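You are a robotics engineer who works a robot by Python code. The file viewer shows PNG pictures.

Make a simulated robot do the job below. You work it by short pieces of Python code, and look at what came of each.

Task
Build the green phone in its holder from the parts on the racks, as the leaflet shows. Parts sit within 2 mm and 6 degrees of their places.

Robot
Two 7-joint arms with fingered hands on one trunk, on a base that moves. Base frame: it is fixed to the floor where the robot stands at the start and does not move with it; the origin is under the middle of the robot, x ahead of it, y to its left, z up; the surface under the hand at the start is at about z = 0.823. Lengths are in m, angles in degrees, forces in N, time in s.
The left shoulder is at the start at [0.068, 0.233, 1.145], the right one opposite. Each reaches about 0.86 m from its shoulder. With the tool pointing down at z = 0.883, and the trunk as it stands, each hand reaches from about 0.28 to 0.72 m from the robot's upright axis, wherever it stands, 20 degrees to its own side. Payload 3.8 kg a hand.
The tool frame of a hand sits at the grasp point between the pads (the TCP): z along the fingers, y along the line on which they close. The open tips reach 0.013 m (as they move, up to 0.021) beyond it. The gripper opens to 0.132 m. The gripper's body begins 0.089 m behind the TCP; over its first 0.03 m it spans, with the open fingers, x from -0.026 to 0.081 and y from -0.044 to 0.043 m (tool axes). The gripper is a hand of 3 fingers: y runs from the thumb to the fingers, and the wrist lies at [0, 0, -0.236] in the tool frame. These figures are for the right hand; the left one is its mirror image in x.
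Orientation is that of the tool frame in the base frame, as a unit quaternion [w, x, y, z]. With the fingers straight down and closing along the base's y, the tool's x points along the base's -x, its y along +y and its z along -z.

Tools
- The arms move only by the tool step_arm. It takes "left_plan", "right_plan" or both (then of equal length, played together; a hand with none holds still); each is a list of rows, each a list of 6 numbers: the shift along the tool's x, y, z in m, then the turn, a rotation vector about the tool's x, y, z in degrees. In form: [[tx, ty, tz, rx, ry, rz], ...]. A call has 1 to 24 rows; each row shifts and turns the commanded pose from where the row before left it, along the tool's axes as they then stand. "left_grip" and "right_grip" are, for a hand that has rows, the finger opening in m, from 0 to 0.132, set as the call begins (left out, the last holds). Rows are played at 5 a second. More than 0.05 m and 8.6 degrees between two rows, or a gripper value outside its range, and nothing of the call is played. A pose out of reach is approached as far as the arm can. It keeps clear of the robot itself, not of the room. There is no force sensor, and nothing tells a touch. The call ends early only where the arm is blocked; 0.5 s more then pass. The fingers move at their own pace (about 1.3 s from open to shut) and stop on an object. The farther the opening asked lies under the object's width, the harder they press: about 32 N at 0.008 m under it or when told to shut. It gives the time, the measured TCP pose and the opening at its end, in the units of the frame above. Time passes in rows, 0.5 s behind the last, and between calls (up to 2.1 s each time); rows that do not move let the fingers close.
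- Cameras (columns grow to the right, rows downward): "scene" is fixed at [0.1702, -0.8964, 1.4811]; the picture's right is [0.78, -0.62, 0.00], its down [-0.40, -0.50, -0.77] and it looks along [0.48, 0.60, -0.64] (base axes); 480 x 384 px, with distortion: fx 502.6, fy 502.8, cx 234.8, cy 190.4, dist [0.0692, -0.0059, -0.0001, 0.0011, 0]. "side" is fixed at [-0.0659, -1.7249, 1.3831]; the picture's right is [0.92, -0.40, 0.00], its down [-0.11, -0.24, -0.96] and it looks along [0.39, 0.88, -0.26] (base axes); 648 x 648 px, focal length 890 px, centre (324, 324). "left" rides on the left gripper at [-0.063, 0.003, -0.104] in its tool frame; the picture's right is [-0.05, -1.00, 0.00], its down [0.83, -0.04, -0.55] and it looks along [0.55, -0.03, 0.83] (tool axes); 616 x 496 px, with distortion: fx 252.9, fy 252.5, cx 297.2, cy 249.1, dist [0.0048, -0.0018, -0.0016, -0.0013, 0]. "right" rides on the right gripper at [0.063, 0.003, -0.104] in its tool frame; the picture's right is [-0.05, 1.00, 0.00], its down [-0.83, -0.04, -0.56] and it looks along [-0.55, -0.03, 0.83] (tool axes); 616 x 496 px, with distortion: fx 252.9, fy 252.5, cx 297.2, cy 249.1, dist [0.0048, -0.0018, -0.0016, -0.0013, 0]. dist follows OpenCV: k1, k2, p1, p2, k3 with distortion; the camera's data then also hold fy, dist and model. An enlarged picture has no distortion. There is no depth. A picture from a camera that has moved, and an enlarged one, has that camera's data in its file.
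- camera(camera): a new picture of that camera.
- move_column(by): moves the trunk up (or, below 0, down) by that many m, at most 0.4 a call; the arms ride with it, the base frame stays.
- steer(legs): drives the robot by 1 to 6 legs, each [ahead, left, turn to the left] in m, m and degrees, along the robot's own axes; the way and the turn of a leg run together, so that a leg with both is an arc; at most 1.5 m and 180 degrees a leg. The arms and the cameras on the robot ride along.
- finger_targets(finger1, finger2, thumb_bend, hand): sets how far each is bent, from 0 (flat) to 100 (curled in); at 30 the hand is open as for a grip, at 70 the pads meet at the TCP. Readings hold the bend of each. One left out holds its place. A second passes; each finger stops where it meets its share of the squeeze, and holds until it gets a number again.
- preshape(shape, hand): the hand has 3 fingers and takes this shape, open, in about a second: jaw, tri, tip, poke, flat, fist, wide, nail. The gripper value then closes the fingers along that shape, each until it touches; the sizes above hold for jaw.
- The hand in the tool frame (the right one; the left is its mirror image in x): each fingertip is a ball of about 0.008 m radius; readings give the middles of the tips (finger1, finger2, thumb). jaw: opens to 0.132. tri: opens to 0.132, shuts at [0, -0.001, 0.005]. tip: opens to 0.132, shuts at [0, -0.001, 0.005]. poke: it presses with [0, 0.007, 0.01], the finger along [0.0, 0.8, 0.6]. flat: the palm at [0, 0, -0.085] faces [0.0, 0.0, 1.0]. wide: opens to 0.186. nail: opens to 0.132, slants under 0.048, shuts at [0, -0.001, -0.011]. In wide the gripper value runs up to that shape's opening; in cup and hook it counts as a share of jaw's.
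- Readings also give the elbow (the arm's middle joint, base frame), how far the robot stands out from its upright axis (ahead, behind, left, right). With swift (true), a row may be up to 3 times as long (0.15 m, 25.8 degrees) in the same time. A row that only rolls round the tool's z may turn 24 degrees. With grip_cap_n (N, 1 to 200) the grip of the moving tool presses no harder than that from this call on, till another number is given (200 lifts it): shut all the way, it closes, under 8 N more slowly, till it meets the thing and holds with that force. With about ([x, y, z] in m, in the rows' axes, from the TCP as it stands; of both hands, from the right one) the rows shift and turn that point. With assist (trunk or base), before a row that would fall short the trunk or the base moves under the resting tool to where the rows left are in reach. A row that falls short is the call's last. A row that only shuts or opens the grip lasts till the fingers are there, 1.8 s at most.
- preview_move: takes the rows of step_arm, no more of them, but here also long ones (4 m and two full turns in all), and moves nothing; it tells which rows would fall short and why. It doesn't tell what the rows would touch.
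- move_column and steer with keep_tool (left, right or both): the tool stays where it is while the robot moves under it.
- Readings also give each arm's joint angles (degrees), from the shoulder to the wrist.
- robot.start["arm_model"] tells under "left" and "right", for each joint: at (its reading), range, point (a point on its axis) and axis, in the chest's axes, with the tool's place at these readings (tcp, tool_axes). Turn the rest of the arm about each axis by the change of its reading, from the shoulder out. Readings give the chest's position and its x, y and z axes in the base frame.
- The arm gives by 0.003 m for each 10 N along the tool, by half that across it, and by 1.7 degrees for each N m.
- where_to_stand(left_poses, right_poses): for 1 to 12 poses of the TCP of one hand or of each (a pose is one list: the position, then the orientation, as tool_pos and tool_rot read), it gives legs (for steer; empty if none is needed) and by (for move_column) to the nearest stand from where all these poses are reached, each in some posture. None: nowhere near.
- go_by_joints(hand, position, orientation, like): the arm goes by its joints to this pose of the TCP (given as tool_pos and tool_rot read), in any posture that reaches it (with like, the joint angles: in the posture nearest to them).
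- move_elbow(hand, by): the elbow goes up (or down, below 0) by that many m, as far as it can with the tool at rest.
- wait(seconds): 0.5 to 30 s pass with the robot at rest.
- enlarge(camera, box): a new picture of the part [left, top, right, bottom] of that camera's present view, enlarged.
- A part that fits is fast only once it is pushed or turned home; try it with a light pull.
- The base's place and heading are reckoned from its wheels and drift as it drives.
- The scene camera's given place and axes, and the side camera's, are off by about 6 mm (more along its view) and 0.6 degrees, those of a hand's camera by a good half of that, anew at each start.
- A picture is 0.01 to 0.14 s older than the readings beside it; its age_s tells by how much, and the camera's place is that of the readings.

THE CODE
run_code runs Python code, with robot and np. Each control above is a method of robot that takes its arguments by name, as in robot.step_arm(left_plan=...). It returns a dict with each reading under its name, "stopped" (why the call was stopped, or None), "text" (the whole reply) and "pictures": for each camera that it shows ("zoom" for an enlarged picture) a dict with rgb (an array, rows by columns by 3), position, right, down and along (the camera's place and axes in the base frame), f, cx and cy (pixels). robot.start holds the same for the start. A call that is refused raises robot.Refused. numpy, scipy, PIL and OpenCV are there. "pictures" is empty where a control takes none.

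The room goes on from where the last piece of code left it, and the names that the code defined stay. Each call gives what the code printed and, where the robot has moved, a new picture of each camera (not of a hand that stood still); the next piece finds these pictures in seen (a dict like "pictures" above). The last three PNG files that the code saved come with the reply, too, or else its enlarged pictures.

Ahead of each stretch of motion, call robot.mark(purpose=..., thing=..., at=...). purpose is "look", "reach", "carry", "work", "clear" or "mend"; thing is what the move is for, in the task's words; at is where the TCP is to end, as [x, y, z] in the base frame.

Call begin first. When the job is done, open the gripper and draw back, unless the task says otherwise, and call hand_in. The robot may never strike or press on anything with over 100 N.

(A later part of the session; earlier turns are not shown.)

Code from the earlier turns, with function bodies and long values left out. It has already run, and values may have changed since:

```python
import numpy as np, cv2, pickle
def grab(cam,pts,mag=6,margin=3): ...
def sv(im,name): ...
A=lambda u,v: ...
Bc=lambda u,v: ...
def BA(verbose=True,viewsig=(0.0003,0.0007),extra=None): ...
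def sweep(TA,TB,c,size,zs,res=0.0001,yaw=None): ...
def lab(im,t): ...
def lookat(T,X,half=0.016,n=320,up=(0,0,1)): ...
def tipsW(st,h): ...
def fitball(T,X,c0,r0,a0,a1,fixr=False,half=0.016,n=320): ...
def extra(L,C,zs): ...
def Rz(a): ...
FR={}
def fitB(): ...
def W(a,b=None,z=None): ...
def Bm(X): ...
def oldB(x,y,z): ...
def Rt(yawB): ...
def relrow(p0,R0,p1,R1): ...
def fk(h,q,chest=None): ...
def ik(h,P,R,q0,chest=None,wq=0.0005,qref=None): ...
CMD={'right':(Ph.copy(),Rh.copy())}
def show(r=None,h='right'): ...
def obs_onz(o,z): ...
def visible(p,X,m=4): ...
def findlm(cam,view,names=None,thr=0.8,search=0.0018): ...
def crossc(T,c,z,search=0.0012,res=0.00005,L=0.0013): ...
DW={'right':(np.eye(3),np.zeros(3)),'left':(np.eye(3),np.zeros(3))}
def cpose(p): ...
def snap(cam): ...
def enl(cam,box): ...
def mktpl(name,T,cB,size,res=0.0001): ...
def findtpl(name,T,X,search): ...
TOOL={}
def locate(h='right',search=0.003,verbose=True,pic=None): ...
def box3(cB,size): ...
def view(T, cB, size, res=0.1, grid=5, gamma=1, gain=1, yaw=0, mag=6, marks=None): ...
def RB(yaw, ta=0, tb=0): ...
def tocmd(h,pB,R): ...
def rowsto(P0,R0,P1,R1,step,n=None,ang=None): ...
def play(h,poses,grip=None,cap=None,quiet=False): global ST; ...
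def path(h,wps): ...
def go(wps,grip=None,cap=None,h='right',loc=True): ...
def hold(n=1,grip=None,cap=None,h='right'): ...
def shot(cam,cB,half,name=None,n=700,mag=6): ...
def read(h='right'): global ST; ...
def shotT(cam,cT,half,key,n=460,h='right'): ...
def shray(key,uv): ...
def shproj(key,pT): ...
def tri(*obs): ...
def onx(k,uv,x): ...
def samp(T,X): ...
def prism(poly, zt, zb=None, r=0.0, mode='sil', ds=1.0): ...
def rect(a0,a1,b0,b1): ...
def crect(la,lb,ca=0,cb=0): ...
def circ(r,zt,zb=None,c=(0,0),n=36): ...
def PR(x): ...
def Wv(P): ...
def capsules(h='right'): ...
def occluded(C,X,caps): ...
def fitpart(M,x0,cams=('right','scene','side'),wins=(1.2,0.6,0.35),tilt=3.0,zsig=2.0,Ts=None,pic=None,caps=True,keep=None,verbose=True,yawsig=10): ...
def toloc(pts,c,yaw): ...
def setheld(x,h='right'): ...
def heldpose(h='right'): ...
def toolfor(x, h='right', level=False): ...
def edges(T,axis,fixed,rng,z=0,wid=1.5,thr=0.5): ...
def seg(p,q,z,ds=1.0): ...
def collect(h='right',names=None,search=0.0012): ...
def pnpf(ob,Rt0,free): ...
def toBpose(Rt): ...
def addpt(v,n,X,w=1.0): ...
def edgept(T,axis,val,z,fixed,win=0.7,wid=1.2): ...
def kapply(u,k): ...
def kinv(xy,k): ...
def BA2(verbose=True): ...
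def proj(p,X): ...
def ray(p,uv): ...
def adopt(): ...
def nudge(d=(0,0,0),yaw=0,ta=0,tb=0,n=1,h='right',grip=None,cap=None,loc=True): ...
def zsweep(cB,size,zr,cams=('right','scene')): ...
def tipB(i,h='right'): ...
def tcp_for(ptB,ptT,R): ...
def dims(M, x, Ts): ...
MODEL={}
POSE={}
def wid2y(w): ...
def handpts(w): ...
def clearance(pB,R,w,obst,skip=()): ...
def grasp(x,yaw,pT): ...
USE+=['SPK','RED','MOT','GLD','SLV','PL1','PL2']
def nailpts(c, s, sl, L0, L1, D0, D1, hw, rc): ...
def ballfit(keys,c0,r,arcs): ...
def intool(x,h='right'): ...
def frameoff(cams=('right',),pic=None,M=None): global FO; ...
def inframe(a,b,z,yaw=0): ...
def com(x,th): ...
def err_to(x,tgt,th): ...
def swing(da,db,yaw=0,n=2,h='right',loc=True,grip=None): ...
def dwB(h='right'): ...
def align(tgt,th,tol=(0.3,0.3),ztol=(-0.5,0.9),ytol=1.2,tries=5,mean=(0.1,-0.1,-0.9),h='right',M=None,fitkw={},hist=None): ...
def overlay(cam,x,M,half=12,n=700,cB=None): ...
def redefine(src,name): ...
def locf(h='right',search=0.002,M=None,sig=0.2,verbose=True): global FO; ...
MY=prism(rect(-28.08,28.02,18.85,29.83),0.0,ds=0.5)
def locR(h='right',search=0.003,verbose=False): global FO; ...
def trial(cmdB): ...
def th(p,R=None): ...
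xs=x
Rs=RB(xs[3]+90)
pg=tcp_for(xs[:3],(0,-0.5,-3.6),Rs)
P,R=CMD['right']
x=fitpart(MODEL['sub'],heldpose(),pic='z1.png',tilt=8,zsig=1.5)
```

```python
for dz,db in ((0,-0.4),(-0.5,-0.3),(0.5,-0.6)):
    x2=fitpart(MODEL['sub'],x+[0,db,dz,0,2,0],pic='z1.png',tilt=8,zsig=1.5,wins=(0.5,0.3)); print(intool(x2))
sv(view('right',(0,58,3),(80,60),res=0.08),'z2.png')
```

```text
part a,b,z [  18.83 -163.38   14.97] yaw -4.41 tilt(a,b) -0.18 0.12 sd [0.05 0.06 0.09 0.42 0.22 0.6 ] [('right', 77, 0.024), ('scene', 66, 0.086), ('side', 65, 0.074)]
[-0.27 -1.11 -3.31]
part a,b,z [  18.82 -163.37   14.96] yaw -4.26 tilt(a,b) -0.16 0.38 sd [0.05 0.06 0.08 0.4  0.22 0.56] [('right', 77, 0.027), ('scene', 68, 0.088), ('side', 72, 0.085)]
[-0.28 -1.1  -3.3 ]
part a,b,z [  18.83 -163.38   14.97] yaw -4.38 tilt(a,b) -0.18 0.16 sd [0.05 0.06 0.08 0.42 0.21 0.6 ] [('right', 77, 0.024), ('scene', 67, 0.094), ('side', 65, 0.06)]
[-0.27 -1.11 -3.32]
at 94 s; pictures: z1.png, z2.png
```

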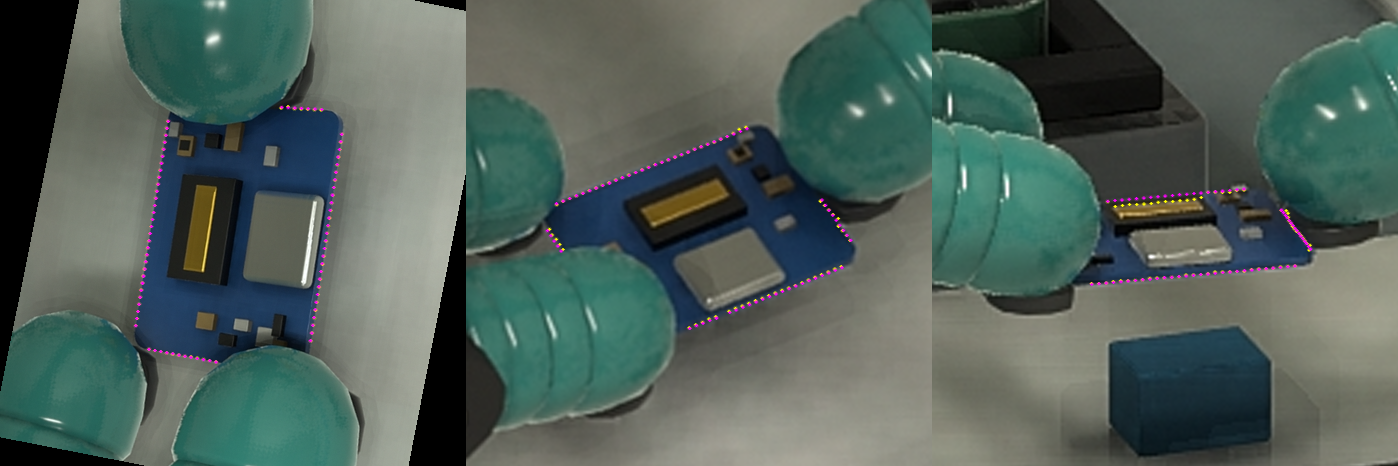

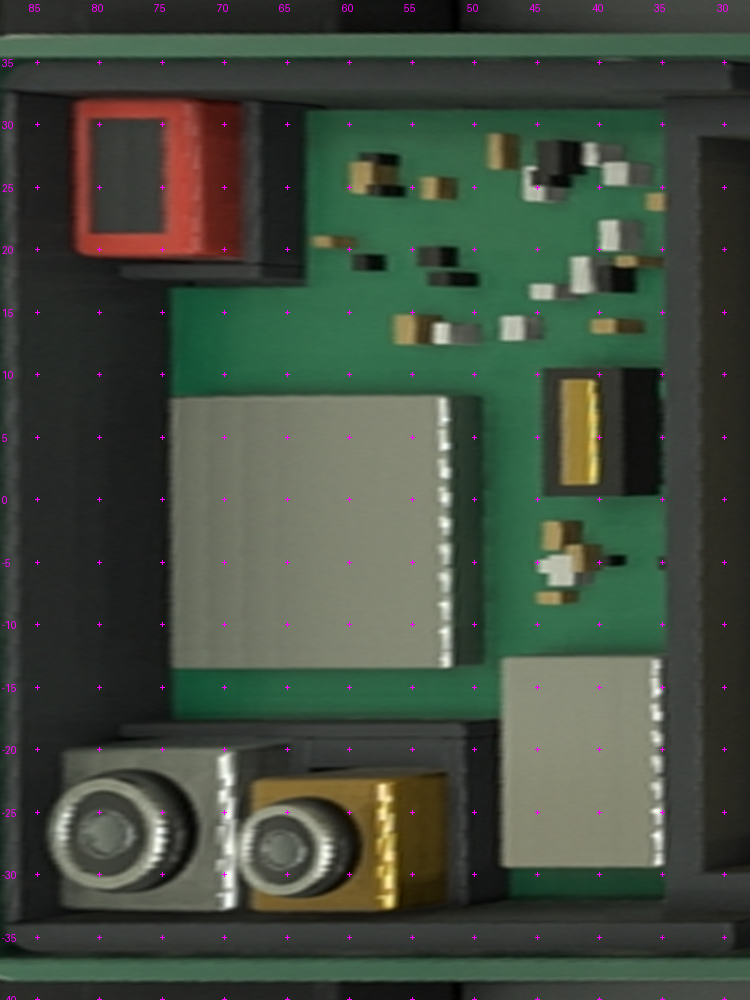

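```python
setheld(x2)
FO=np.array([-0.25,0.35,0,0,0,0.])
tg=inframe(6.0,-66.15,8.0,0); pB,R1=toolfor(np.r_[tg,0,0]); print(pB)
DW['right']=(DW['right'][0],Rz(FR['yaw'])@np.array([-0.7,0,0])/1000)
go([((16,-150,19),RB(86.3),16),((8,-90,22),RB(89),32),((pB[0]+0.4,pB[1]-3,17),R1,22),((pB[0],pB[1],10.5),R1,7)],loc=False)
locate(pic='z3.png')
x=fitpart(MODEL['sub'],heldpose(),tilt=4,zsig=0.5,wins=(0.6,0.35,0.25)); print(intool(x))
xf=fitpart(MY,np.r_[FO[:2],0,FO[3],0,0],cams=('right','scene'),tilt=0.003,zsig=0.01,wins=(0.7,0.4,0.25))
sv(view('right',(0,-62,2.6),(84,50),res=0.08,gamma=0.7),'z2.png')
sv(np.hstack([shot('side',(5,-66,6),30),shot('scene',(5,-66,6),30)]),'z1.png')
```

```text
in hand [-0.27 -1.11 -3.32]
[  4.6441126  -66.06837163   4.6816971 ]
t 96.0 stop None B [  3.36 -66.59  10.25] cmd [  5.34 -66.07  10.5 ] roterr [ 0.04 -0.16  0.07] w 0.0173 bend [71.0, 71.0, 53.0] tips [[0.0121, 0.0161, -0.0103], [-0.0124, 0.0162, -0.0112], [-0.0001, -0.0194, -0.0111]] q [86.7, 81.4, -76.9, 95.4, -86.0, 74.9, 39.8] chest [0.0205, 0.0007, 1.1346]
true TCP B [  4.56 -66.15   9.18] yaw 89.85 tilt(b,a) -0.13 0.30 | true-cmd [-0.79 -0.08 -1.32] | sd [0.04 0.03 0.06] S1:1.1 S3:1.4 B1:1.4 B2:1.2 B3:0.7 L2:0.9 H1:0.6 T1:0.8 SH2:1.4 PL2:1.2
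part a,b,z [  5.67 -65.97  12.61] yaw -0.30 tilt(a,b) 0.87 0.14 sd [0.04 0.07 0.09 0.38 0.22 0.59] [('right', 77, 0.017), ('scene', 66, 0.091), ('side', 69, 0.124)]
[-0.19 -1.12 -3.42]
part a,b,z [-0.25  0.22  0.  ] yaw 0.17 tilt(a,b) 0.00 -0.00 sd [0.06 0.03 0.01 0.09 0.   0.  ] [('right', 256, 0.047), ('scene', 47, 0.085)]
at 96 s; pictures: scene, right, side, z3.png, z2.png, z1.png
```

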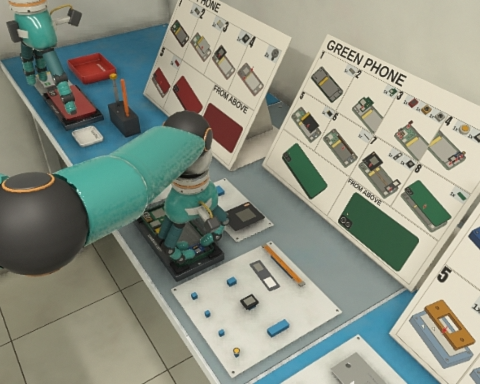

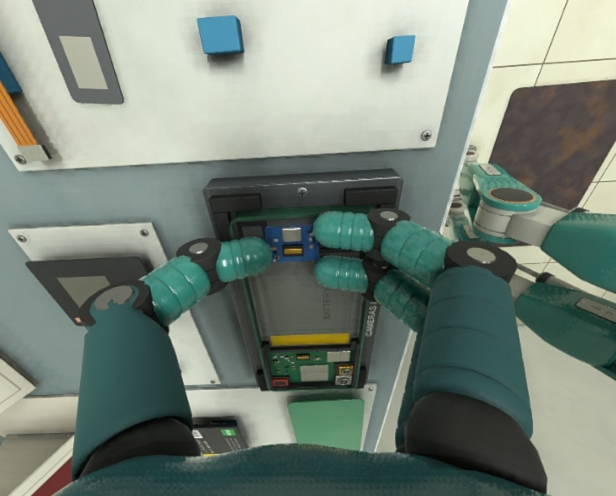

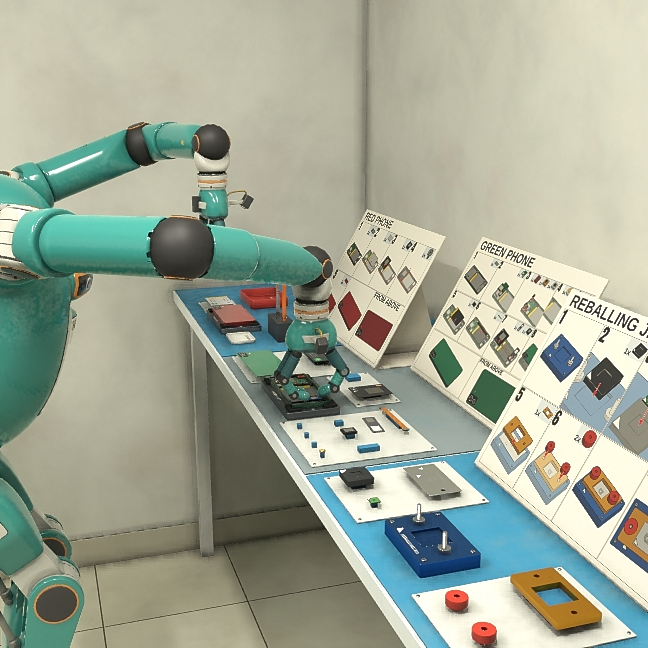

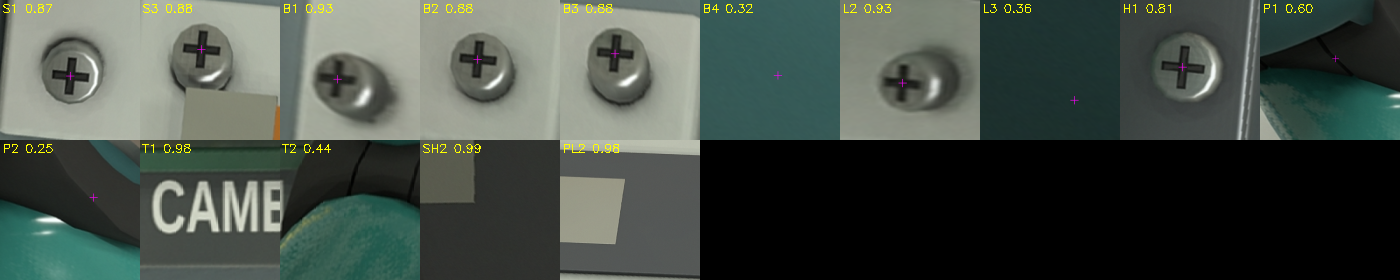

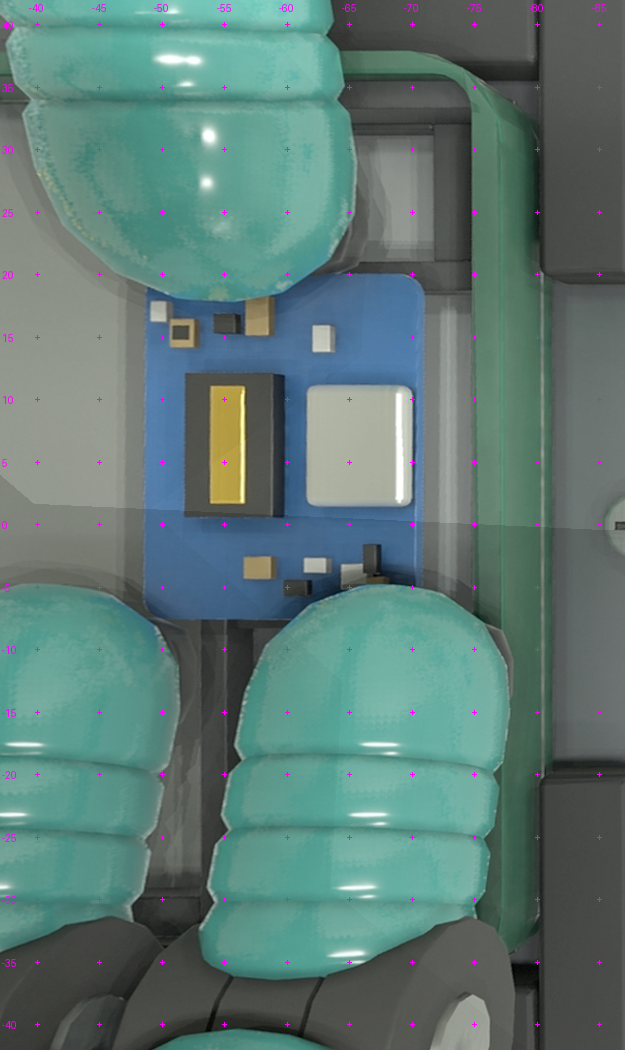

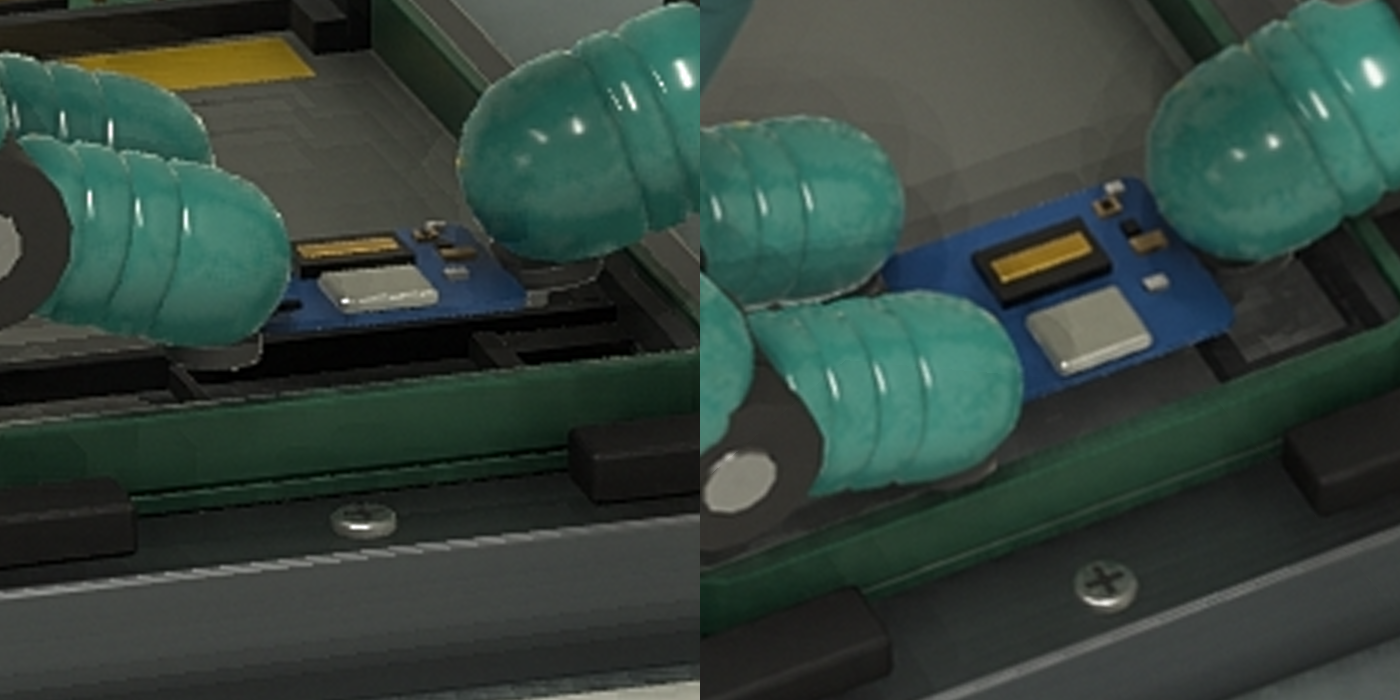

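```python
Tn=grab('right',box3((0,-62,3),(86,50)))
print('a@b-73 z2.6',edges(Tn,0,-73.2,(15,24),2.6,wid=0.6))
print('a@b-70 z7.3',edges(Tn,0,-68,(31,40),7.3,wid=0.8))
print('b@a12 z7.3',edges(Tn,1,12,(-84,-72),7.3))
print('b@a-14 z3.3',edges(Tn,1,-25,(-58,-50),3.3))
print('a@b-56 z2.6',edges(Tn,0,-56.3,(-11,-4),2.6,wid=0.4))
for nm in ('Tph','Tph2','Tph3'):
    TT=globals()[nm]; TT=TT['right'] if isinstance(TT,dict) else TT
    print(nm,'a@b-66 z2.6',edges(TT,0,-66,(15,24),2.6),'|',edges(TT,0,-66,(-11,-4),2.6))
    print(nm,'a@b-66 z0',edges(TT,0,-66,(15,24),0),'|',edges(TT,0,-66,(-11,-4),0))
    print(nm,'b@a12 z7.3',edges(TT,1,12,(-84,-70),7.3))
    print(nm,'b@a12 z3.3',edges(TT,1,12,(-58,-50),3.3))
    print(nm,'b@a12 z0',edges(TT,1,12,(-82,-70),0),'|',edges(TT,1,12,(-60,-50),0))
```

```text
a@b-73 z2.6 slope 0.18: 16.83(2.2) 17.10(2.2) 18.36(5.6) 18.72(2.1) 21.00(5.2)
a@b-70 z7.3 slope 0.34: 31.84(3.8) 32.14(1.5) 32.59(1.0) 33.43(1.0) 33.91(3.2) 34.60(4.7) 34.96(1.5) 36.31(9.8) 37.87(1.0)
b@a12 z7.3 slope 0.50: -83.28(2.5) -82.68(7.9) -82.41(6.9) -80.37(0.7) -79.53(1.4) -79.23(1.3) -78.93(0.7) -77.46(3.2) -77.07(3.1) -76.47(0.7) -75.96(3.5) -75.45(1.9) -75.21(2.0) -74.70(4.0) -73.47(4.1) -72.84(1.7) -72.18(0.7)
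b@a-14 z3.3 slope 0.70: -57.37(0.5) -56.47(0.7) -55.42(3.7) -54.82(1.6) -54.49(5.6) -53.59(6.7) -52.03(2.3) -51.64(1.0) -51.40(0.9) -51.01(1.0) -50.11(1.6)
a@b-56 z2.6 slope -0.06: -9.44(1.0) -8.21(2.0) -7.58(9.9) -6.62(1.0) -6.35(1.1) -6.11(0.8) -4.28(4.1)
Tph a@b-66 z2.6 slope -0.13: 19.02(22.7) 19.26(2.0) 21.21(11.8) 21.75(19.1) | slope -0.25: -6.98(11.7) -6.59(2.5) -6.20(22.1) -4.49(0.8)
Tph a@b-66 z0 slope -0.13: 18.66(23.2) 18.90(1.8) 20.88(11.6) 21.45(19.6) 23.04(0.5) | slope -0.25: -7.46(1.6) -7.22(2.4) -6.83(22.5) -5.33(0.6)
Tph b@a12 z7.3 slope -0.62: -79.17(10.5) -78.87(3.2) -77.16(11.9) -76.35(1.4) -75.96(8.7) -75.36(7.5) -72.54(1.7) -72.18(3.3) -71.28(6.0)
Tph b@a12 z3.3 slope -0.51: -55.75(16.0) -53.74(11.6) -53.14(0.9) -52.48(2.1) -52.06(5.4) -51.58(7.6)
Tph b@a12 z0 slope -0.59: -81.61(12.2) -80.83(1.3) -80.44(8.3) -79.81(7.2) -76.90(1.7) -76.51(3.2) -75.67(5.8) | slope -0.51: -57.45(16.2) -55.41(11.5) -54.81(0.8) -54.12(2.2) -53.79(5.4) -53.13(7.6)
Tph2 a@b-66 z2.6 slope 0.75: 15.66(0.8) 17.10(12.1) 17.73(0.8) 18.63(8.4) 18.96(2.0) 20.97(4.5) 22.62(0.9) | slope 0.51: -10.55(0.8) -9.41(17.2) -8.36(9.7) -8.06(1.4) -7.49(1.4) -7.25(9.3) -5.93(0.9)
Tph2 a@b-66 z0 slope 0.74: 16.83(0.5) 17.55(1.0) 19.02(12.2) 20.58(8.6) 20.91(2.3) 22.98(6.2) | slope 0.50: -9.77(0.6) -9.32(1.0) -8.12(17.1) -7.04(9.8) -6.74(1.9) -6.14(1.3) -5.90(10.2) -4.58(1.1)
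Tph2 b@a12 z7.3 slope -1.29: -78.66(10.0) -76.65(9.9) -76.02(1.1) -75.18(1.8) -74.88(8.5) -74.10(5.4)
Tph2 b@a12 z3.3 slope -1.03: -57.55(0.7) -56.89(0.7) -56.23(1.2) -55.78(6.4) -53.71(7.9) -50.83(1.2) -50.50(7.1)
Tph2 b@a12 z0 slope -1.20: -77.38(1.1) -76.60(4.6) -75.37(2.4) | slope -1.01: -59.76(1.1) -59.19(6.4) -57.09(8.0) -54.72(1.1) -54.36(1.1) -53.82(6.7) -52.86(2.8)
Tph3 a@b-66 z2.6 slope 0.80: 15.87(0.8) 17.13(12.0) 18.78(8.6) 19.08(1.9) 21.12(4.1) 22.74(0.8) | slope 0.55: -10.43(0.8) -9.38(17.6) -9.11(1.1) -8.24(9.9) -7.97(1.7) -7.37(1.4) -7.13(8.5) -5.84(0.8)
Tph3 a@b-66 z0 slope 0.78: 17.19(0.5) 17.76(0.9) 19.14(11.4) 20.82(8.2) 21.15(2.0) 23.19(5.9) | slope 0.53: -9.62(0.7) -9.14(0.9) -8.00(16.9) -7.73(1.0) -6.86(10.1) -6.56(2.0) -5.96(1.3) -5.72(9.7) -4.40(1.0)
Tph3 b@a12 z7.3 slope -1.33: -78.63(10.3) -76.62(9.6) -76.23(1.4) -75.96(0.8) -75.66(1.2) -75.09(1.5) -74.76(8.5) -74.01(5.3)
Tph3 b@a12 z3.3 slope -1.07: -57.43(0.7) -56.92(0.6) -56.17(1.1) -55.75(6.1) -53.71(8.0) -50.95(1.2) -50.44(7.2)
Tph3 b@a12 z0 slope -1.23: -77.14(1.1) -76.60(4.5) -75.40(2.2) | slope -1.04: -59.73(1.1) -59.34(6.4) -57.21(7.8) -54.30(1.2) -53.85(6.5) -52.86(2.8) -50.34(1.2)
at 96 s; pictures: 2617_zoom.png, 2618_zoom.png, 2619_zoom.png
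```

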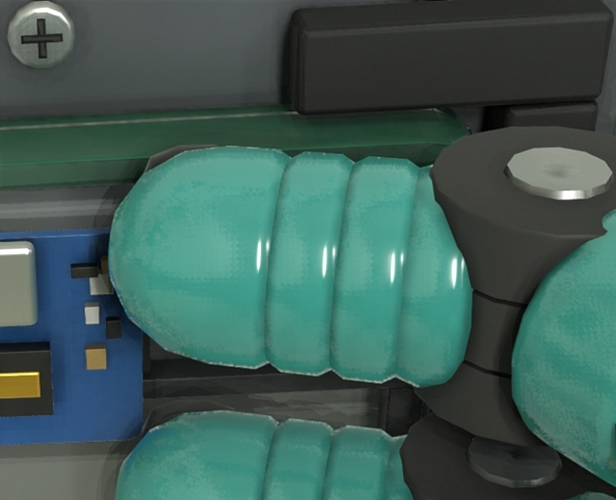

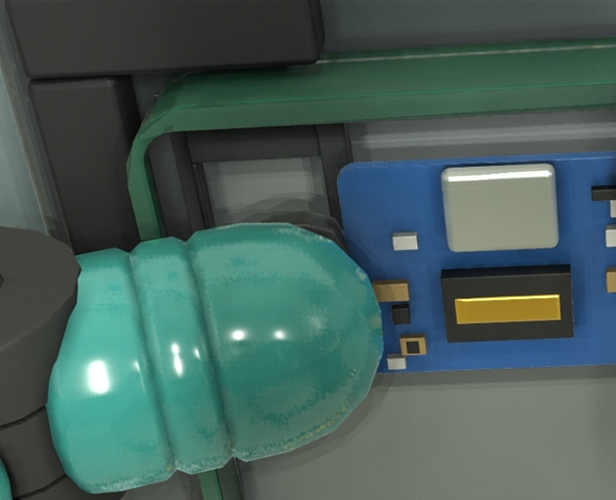

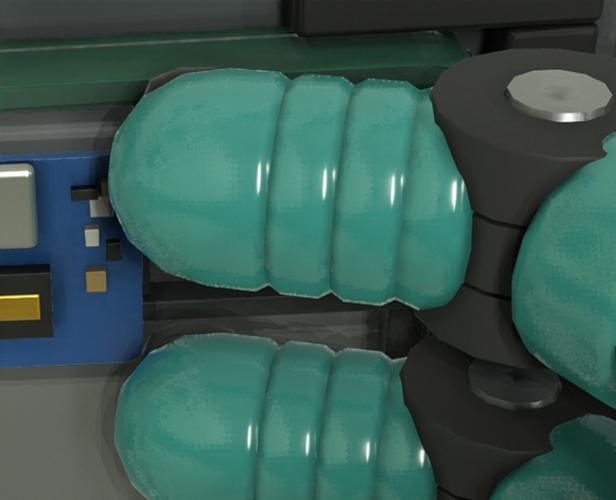

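```python
FO=np.array([-0.27,0.22,0,0,0,0.]); setheld(x)
fk_s=dict(tilt=2,zsig=0.2,cams=('right',),wins=(0.5,0.3))
ok=align(np.array([5.76,-65.94,7.9,0]),0.8,tol=(0.27,0.27),ztol=(-0.6,0.7),ytol=0.8,tries=3,hist=[np.array([-0.7,-0.1,-0.9]),dwB()],M=MODEL['sub'],fitkw=fk_s)
print(ok, Bm(TOOL['right'][0]))
x=fitpart(MODEL['sub'],heldpose(),tilt=4,zsig=0.5,wins=(0.5,0.3),pic='z1.png'); print(intool(x))
```

```text
in hand [-0.19 -1.12 -3.42]
  part [5.67, -65.97, 12.61, -0.3, 0.87, 0.14] err [ 0.09  0.03 -4.71] 0.3
  step [ 0.05  0.04 -4.92] true-cmd [-0.63  0.01 -1.26]
  part [5.87, -65.84, 7.74, -0.3, 0.87, 0.18] err [-0.11 -0.1   0.16] 0.3
True [  4.76317938 -66.01841437   4.31778983]
part a,b,z [  5.87 -65.74   7.57] yaw -0.11 tilt(a,b) 0.71 0.62 sd [0.04 0.06 0.08 0.37 0.23 0.53] [('right', 77, 0.026), ('scene', 65, 0.07), ('side', 68, 0.069)]
[-0.3  -1.11 -3.25]
at 97 s; pictures: scene, right, side, z1.png
```

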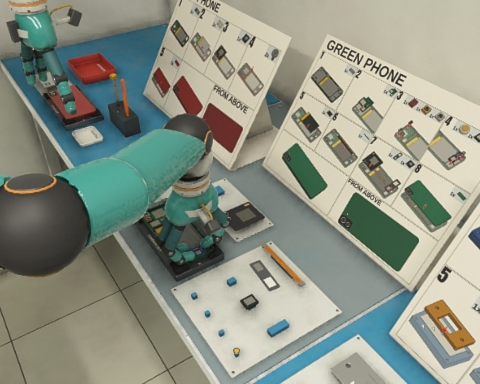

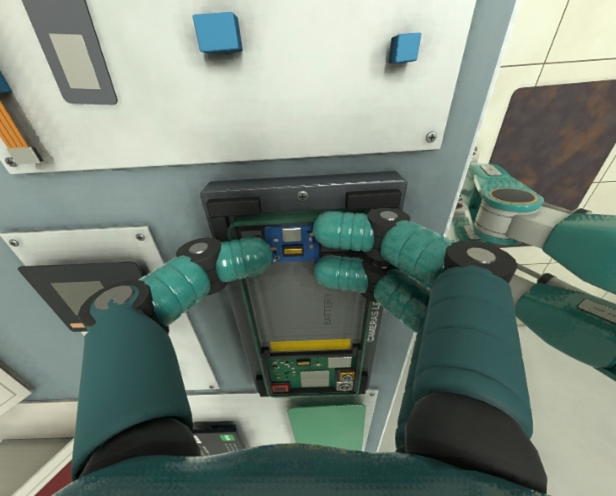

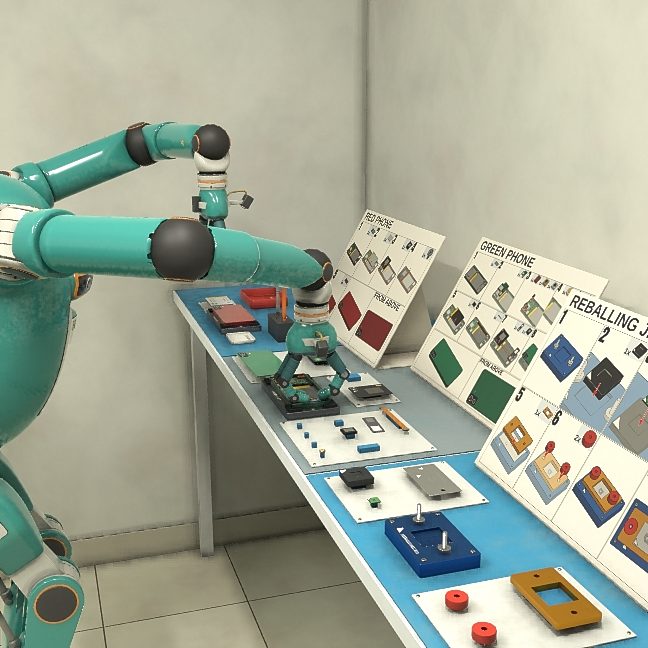

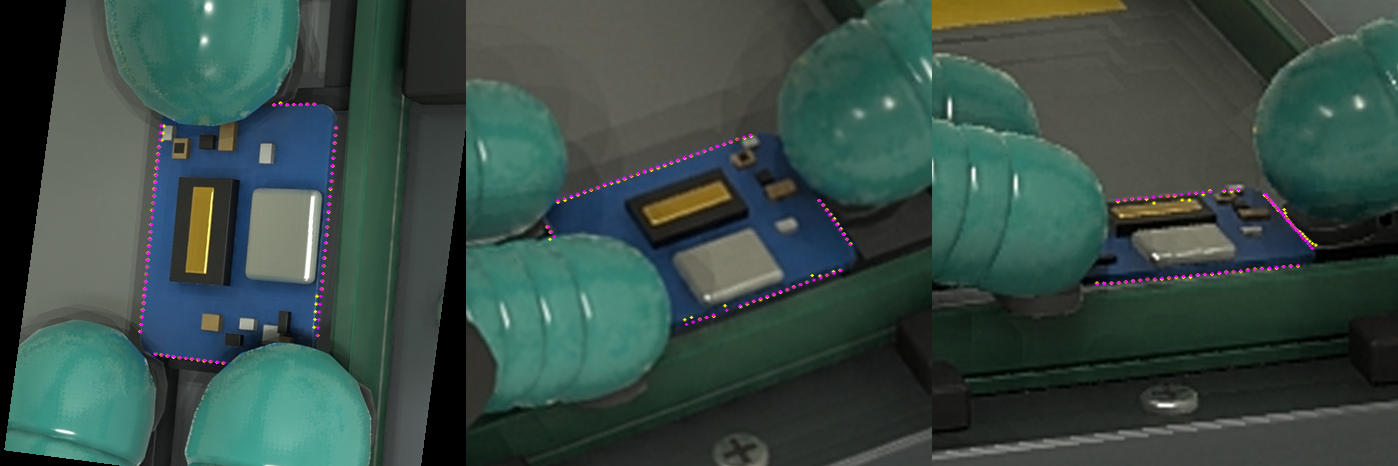

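```python
hold(1,grip=0.028)
locate(search=0.002)
sv(np.hstack([shot('side',(5,-66,3),22),shot('scene',(5,-66,3),22)]),'z1.png')
sv(view('right',(6,-64,0.9),(44,36),res=0.05,gamma=0.8),'z2.png')
```

```text
t 98.4 stop None B [  4.58 -66.77   6.25] cmd [  5.39 -66.03   5.58] roterr [ 0.04 -0.16  0.07] w 0.0269 bend [67.0, 67.0, 51.0] tips [[0.0115, 0.0222, -0.0107], [-0.0128, 0.0219, -0.0113], [0.0, -0.0233, -0.0122]] q [86.3, 81.1, -77.0, 95.2, -86.3, 74.4, 39.8] chest [0.0205, 0.0006, 1.1346]
true TCP B [  4.86 -65.92   4.51] yaw 89.87 tilt(b,a) -0.12 0.32 | true-cmd [-0.53  0.11 -1.07] | sd [0.04 0.03 0.05] S1:1.2 S3:1.2 B1:1.8 B2:1.0 B3:0.6 L2:1.1 H1:0.5 T1:1.0 SH2:1.5 PL2:0.8
at 98 s; pictures: scene, right, side, z1.png, z2.png
```

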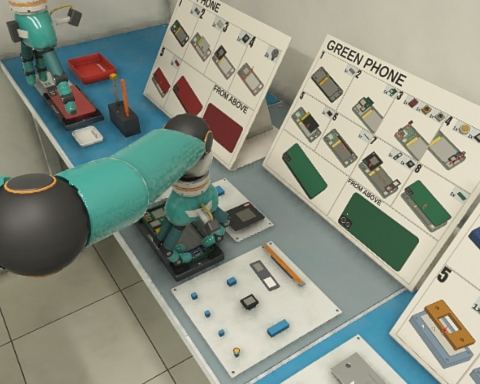

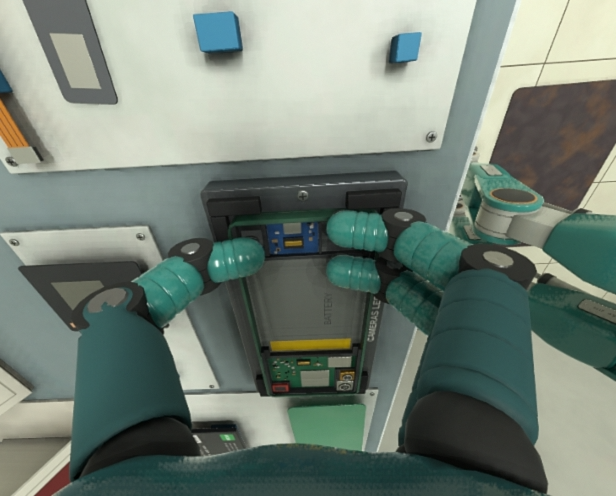

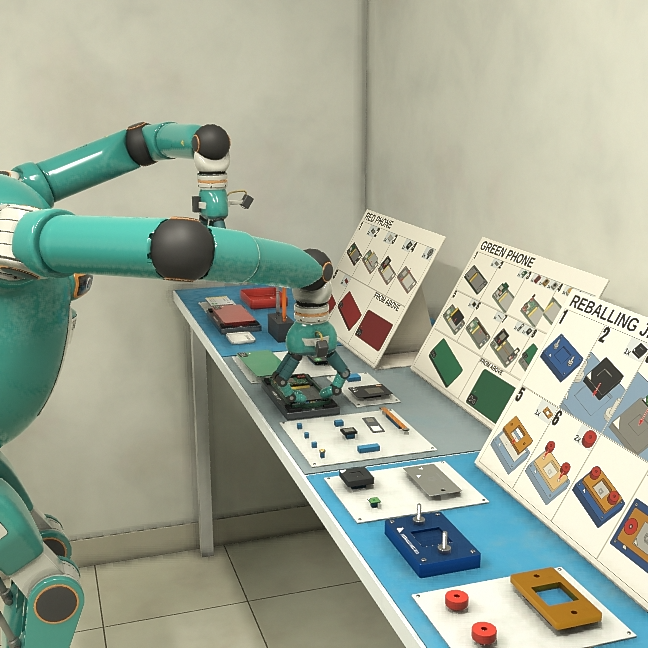

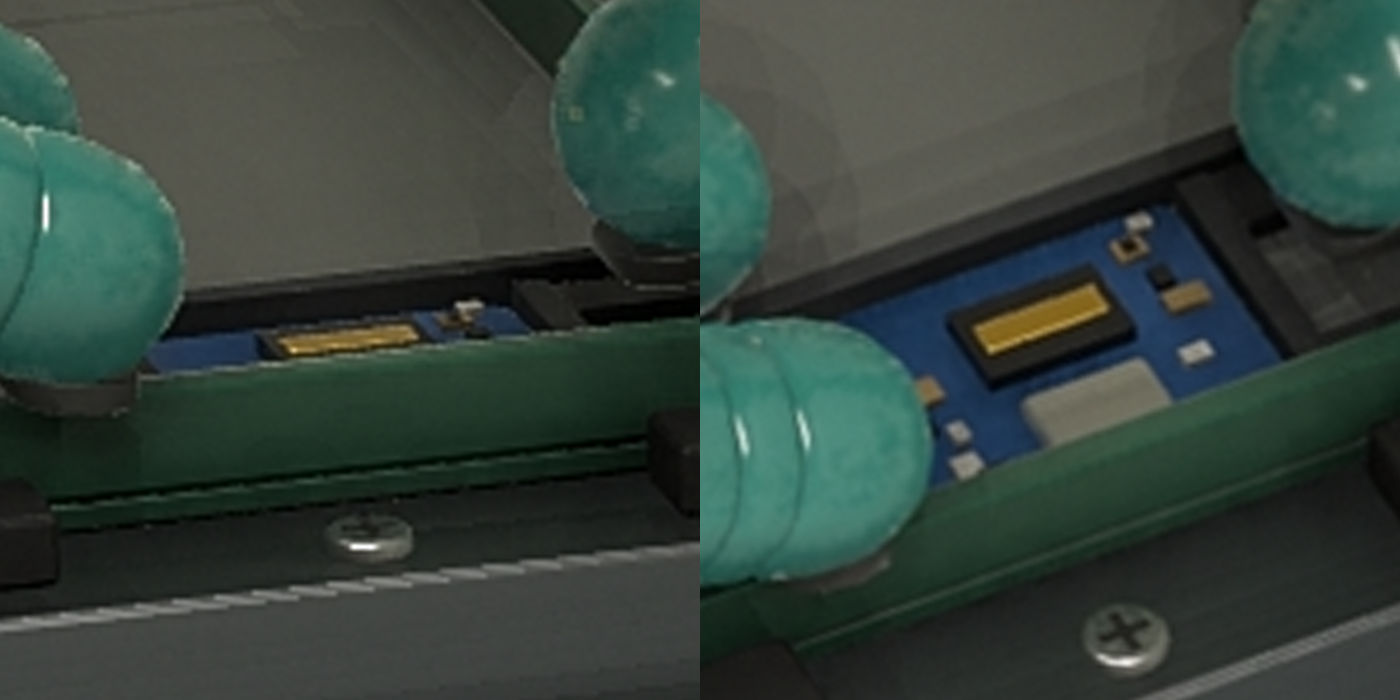

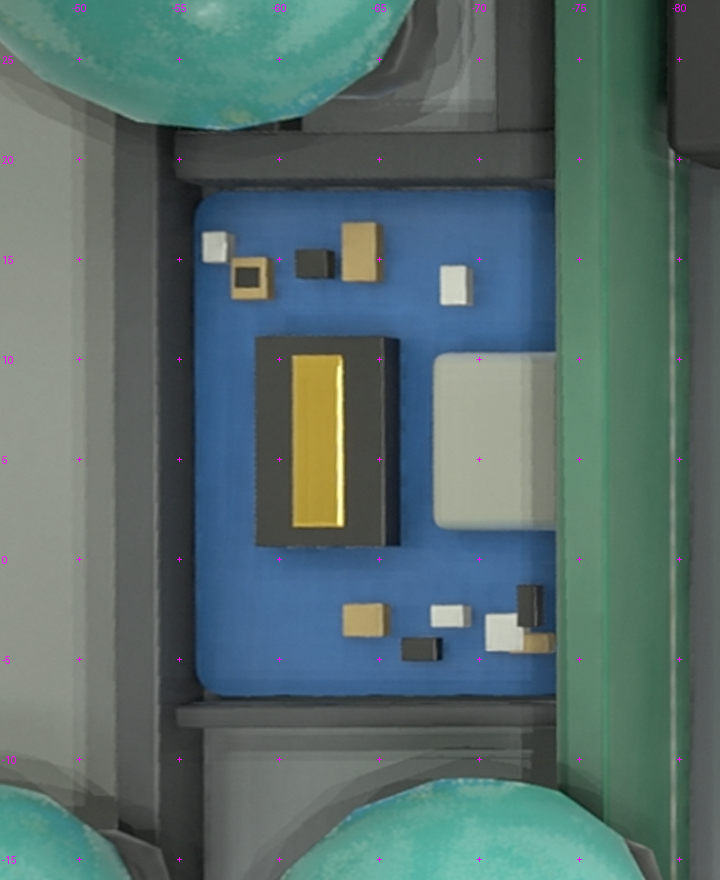

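```python
Ms=MODEL['sub']
x=fitpart(Ms,[5.85,-65.8,0.9,0,0,0],cams=('right','scene'),tilt=3,zsig=1,wins=(0.5,0.3),keep=lambda c,M:(M[:,1]>-6))
SUBPOSE=x
MG=prism(crect(8.6,2.6),0,-0.1,ds=0.4)
xg=fitpart(MG,[5.9,-62.9,2.3,0,0,0],cams=('right','scene'),tilt=0.01,zsig=2,wins=(0.8,0.4,0.25),pic='z1.png')
Tsub_in=grab('right',box3((6,-64,1),(40,30)))
xs=POSE['spk']; Rs=RB(xs[3]+90); pg=tcp_for(xs[:3],(0,-0.8,-5.0),Rs); print(pg)
robot.mark(purpose='reach',thing='black speaker',at=[float(v) for v in W(pg)])
DW['right']=(np.eye(3),Rz(FR['yaw'])@np.array([-0.6,-0.4,-0.3])/1000)
go([((5,-67,14),90,10),((8,-90,22),90,26),((22,-185,20),90,34),((pg[0],pg[1]+2,11),Rs,20),((pg[0],pg[1],4),Rs,8)],loc=False)
locate(search=0.004)
x=fitpart(MODEL['spk'],POSE['spk'],pic='z2.png',tilt=0.01,zsig=0.3)
```

```text
part a,b,z [  5.9  -65.97   1.34] yaw 0.32 tilt(a,b) 0.57 0.23 sd [0.04 0.23 0.21 0.41 1.66 0.71] [('right', 68, 0.019), ('scene', 49, 0.057)]
part a,b,z [  5.87 -62.91   2.56] yaw 0.20 tilt(a,b) -0.00 0.00 sd [0.1  0.24 0.35 1.12 0.01 0.01] [('right', 42, 0.067), ('scene', 42, 0.062)]
[  24.51007315 -201.93956073   -4.74153324]
t 100.3 stop None B [  24.4  -204.86    4.45] cmd [  25.11 -201.54    4.3 ] roterr [-0.16  0.01  0.41] w 0.027 bend [67.0, 67.0, 51.0] tips [[0.0115, 0.0222, -0.0107], [-0.0128, 0.0219, -0.0113], [0.0, -0.0233, -0.0122]] q [82.9, 86.5, -77.9, 76.8, -79.4, 73.5, 14.7] chest [0.0214, 0.0014, 1.1317]
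true TCP B [  23.88 -204.26    3.68] yaw 89.84 tilt(b,a) 0.17 -0.12 | true-cmd [-1.23 -2.72 -0.62] | sd [0.06 0.08 0.14] S1:0.3 B2:0.5 T1:0.2 SPK:0.6 PL2:1.1
part a,b,z [ 2.5420e+01 -2.0196e+02  1.7000e-01] yaw 0.10 tilt(a,b) -0.01 0.01 sd [0.03 0.05 0.06 0.22 0.01 0.01] [('right', 169, 0.091), ('scene', 153, 0.114), ('side', 171, 0.126)]
at 100 s; pictures: scene, right, side, z1.png, z2.png
```

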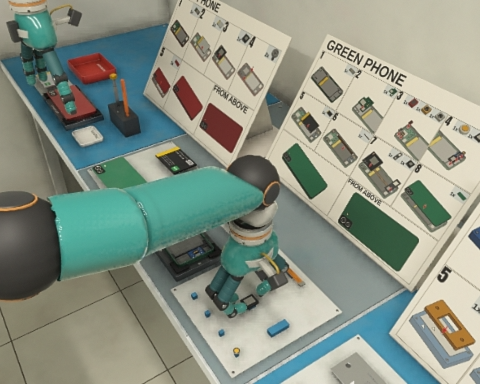

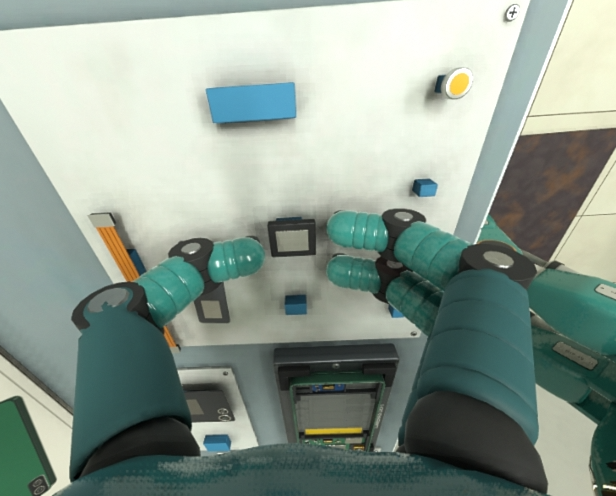

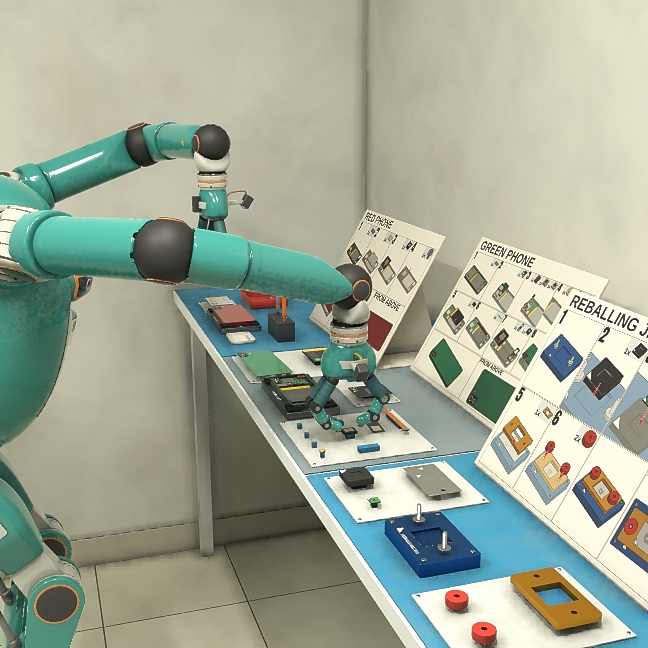

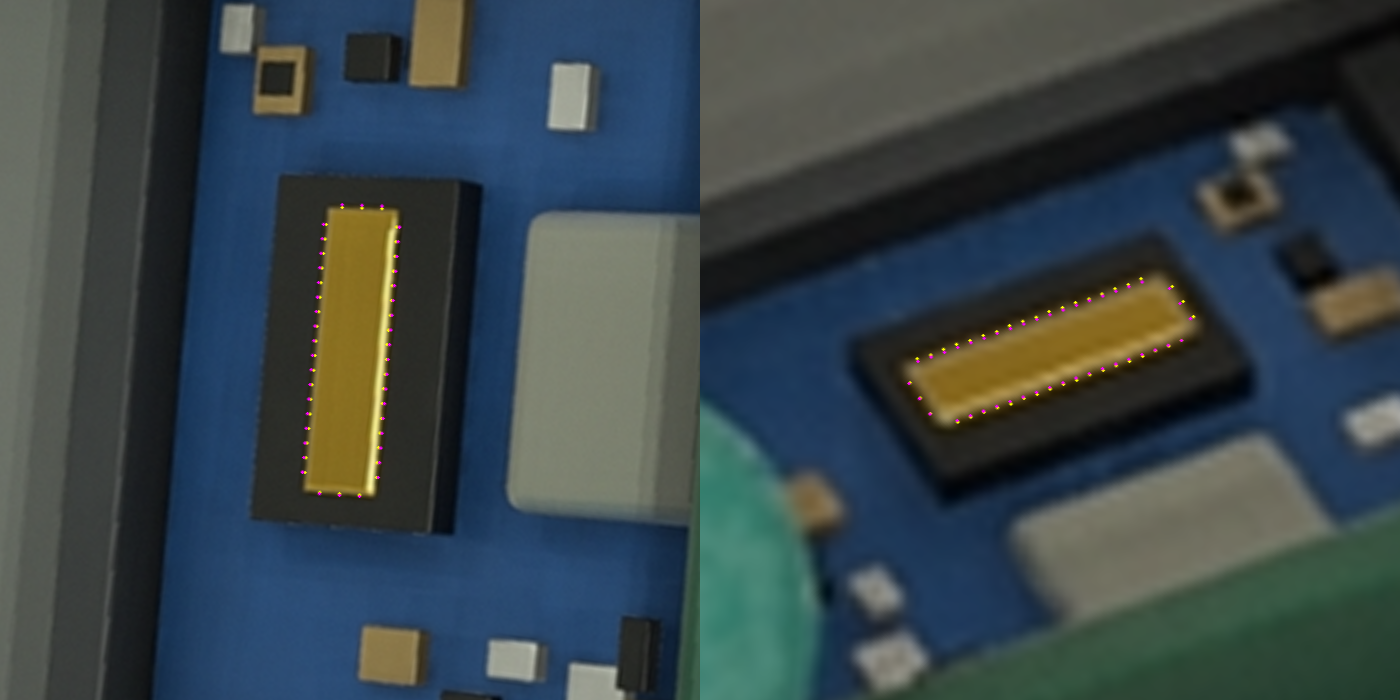

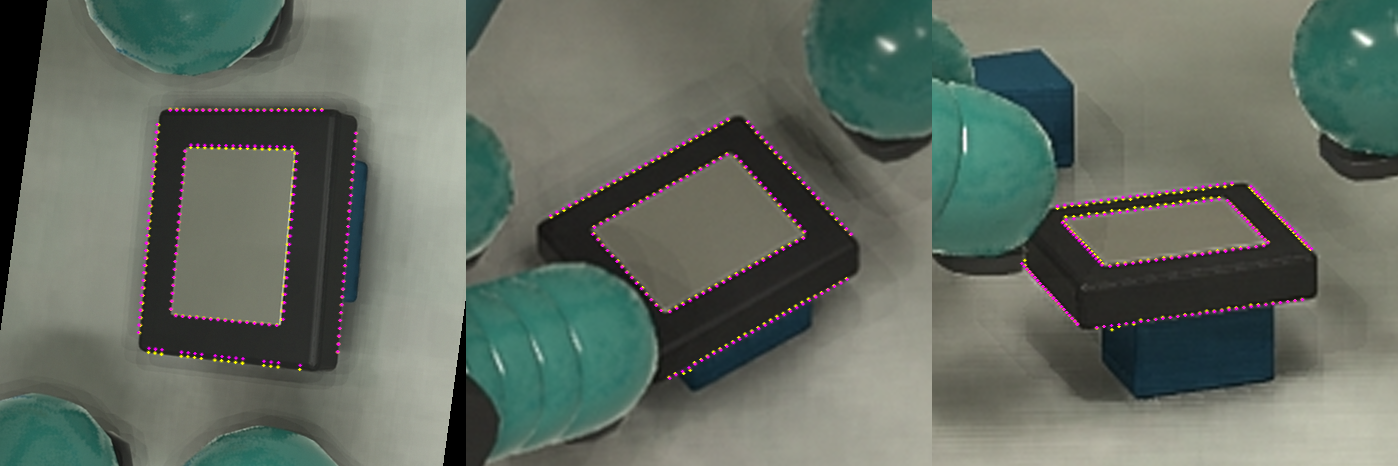

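```python
POSE['spk']=x; xs=x
Tmot_a=grab('right',box3((-40,-265,-1),(22,22)))
pg=tcp_for(xs[:3],(0,-0.8,-4.7),Rs)
DW['right']=(DW['right'][0],Rz(FR['yaw'])@np.array([-1.0,-2.2,-0.6])/1000)
go([(pg+[0,0,4],Rs,6),(pg,Rs,2.5)])
it=intool(xs); print(it)
for k in range(2):
    if -5.3<it[2]<-4.1 and abs(it[0])<0.6 and abs(it[1]+0.8)<1.3: break
    nudge(pg-Bm(TOOL['right'][0])); it=intool(xs); print(it)
if -5.3<it[2]<-4.1 and abs(it[0])<0.6 and abs(it[1]+0.8)<1.3:
    USE.remove('SPK')
    hold(1,grip=0.0,cap=5)
    locate(search=0.002)
    x=fitpart(MODEL['spk'],xs,pic='z1.png',tilt=3,zsig=0.5); print(intool(x))
```

```text
t 101.3 stop None B [  23.05 -200.58   -4.55] cmd [  25.62 -199.76   -3.93] roterr [-0.49  0.13  0.14] w 0.027 bend [67.0, 67.0, 51.0] tips [[0.0115, 0.0222, -0.0107], [-0.0128, 0.0219, -0.0113], [0.0, -0.0233, -0.0122]] q [82.2, 85.8, -78.0, 76.8, -79.8, 72.6, 14.6] chest [0.0215, 0.0014, 1.1317]
true TCP B [  24.15 -201.26   -5.24] yaw 90.35 tilt(b,a) 0.22 -0.09 | true-cmd [-1.47 -1.5  -1.31] | sd [0.05 0.09 0.13] S1:0.6 B2:0.6 P1:0.2 P2:0.2 SPK:0.9 PL2:1.1
[ 0.72 -1.24 -5.41]
t 102.0 stop None B [  23.99 -202.79   -4.55] cmd [  26.08 -200.46   -3.21] roterr [-0.33  0.12  0.14] w 0.027 bend [67.0, 67.0, 51.0] tips [[0.0115, 0.0222, -0.0107], [-0.0128, 0.0219, -0.0113], [0.0, -0.0233, -0.0122]] q [82.2, 85.8, -78.0, 76.6, -79.7, 72.6, 14.4] chest [0.0215, 0.0014, 1.1317]
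true TCP B [  24.61 -202.5    -4.76] yaw 90.34 tilt(b,a) 0.16 -0.09 | true-cmd [-1.48 -2.04 -1.54] | sd [0.05 0.09 0.13] S1:0.6 B2:0.4 P1:0.6 P2:0.5 SPK:0.7 PL2:0.8
[-0.53 -0.8  -4.94]
t 103.0 stop None B [  23.29 -200.95   -3.85] cmd [  26.08 -200.46   -3.21] roterr [-0.33  0.12  0.14] w 0.0179 bend [71.0, 71.0, 53.0] tips [[0.0117, 0.0163, -0.0115], [-0.0122, 0.0163, -0.0103], [-0.0003, -0.0185, -0.0118]] q [82.2, 85.8, -78.0, 76.7, -79.8, 72.6, 14.5] chest [0.0215, 0.0014, 1.1317]
true TCP B [  24.6  -202.08   -4.6 ] yaw 90.35 tilt(b,a) 0.16 -0.13 | true-cmd [-1.49 -1.62 -1.39] | sd [0.55 0.84 0.83] B2:0.1 P1:0.2 P2:0.2
part a,b,z [  25.32 -202.02    0.99] yaw 1.03 tilt(a,b) -0.95 -0.34 sd [0.05 0.06 0.08 0.39 0.24 0.55] [('right', 149, 0.058), ('scene', 123, 0.07), ('side', 102, 0.085)]
[-0.04 -0.7  -5.59]
at 103 s; pictures: scene, right, side, z1.png
```

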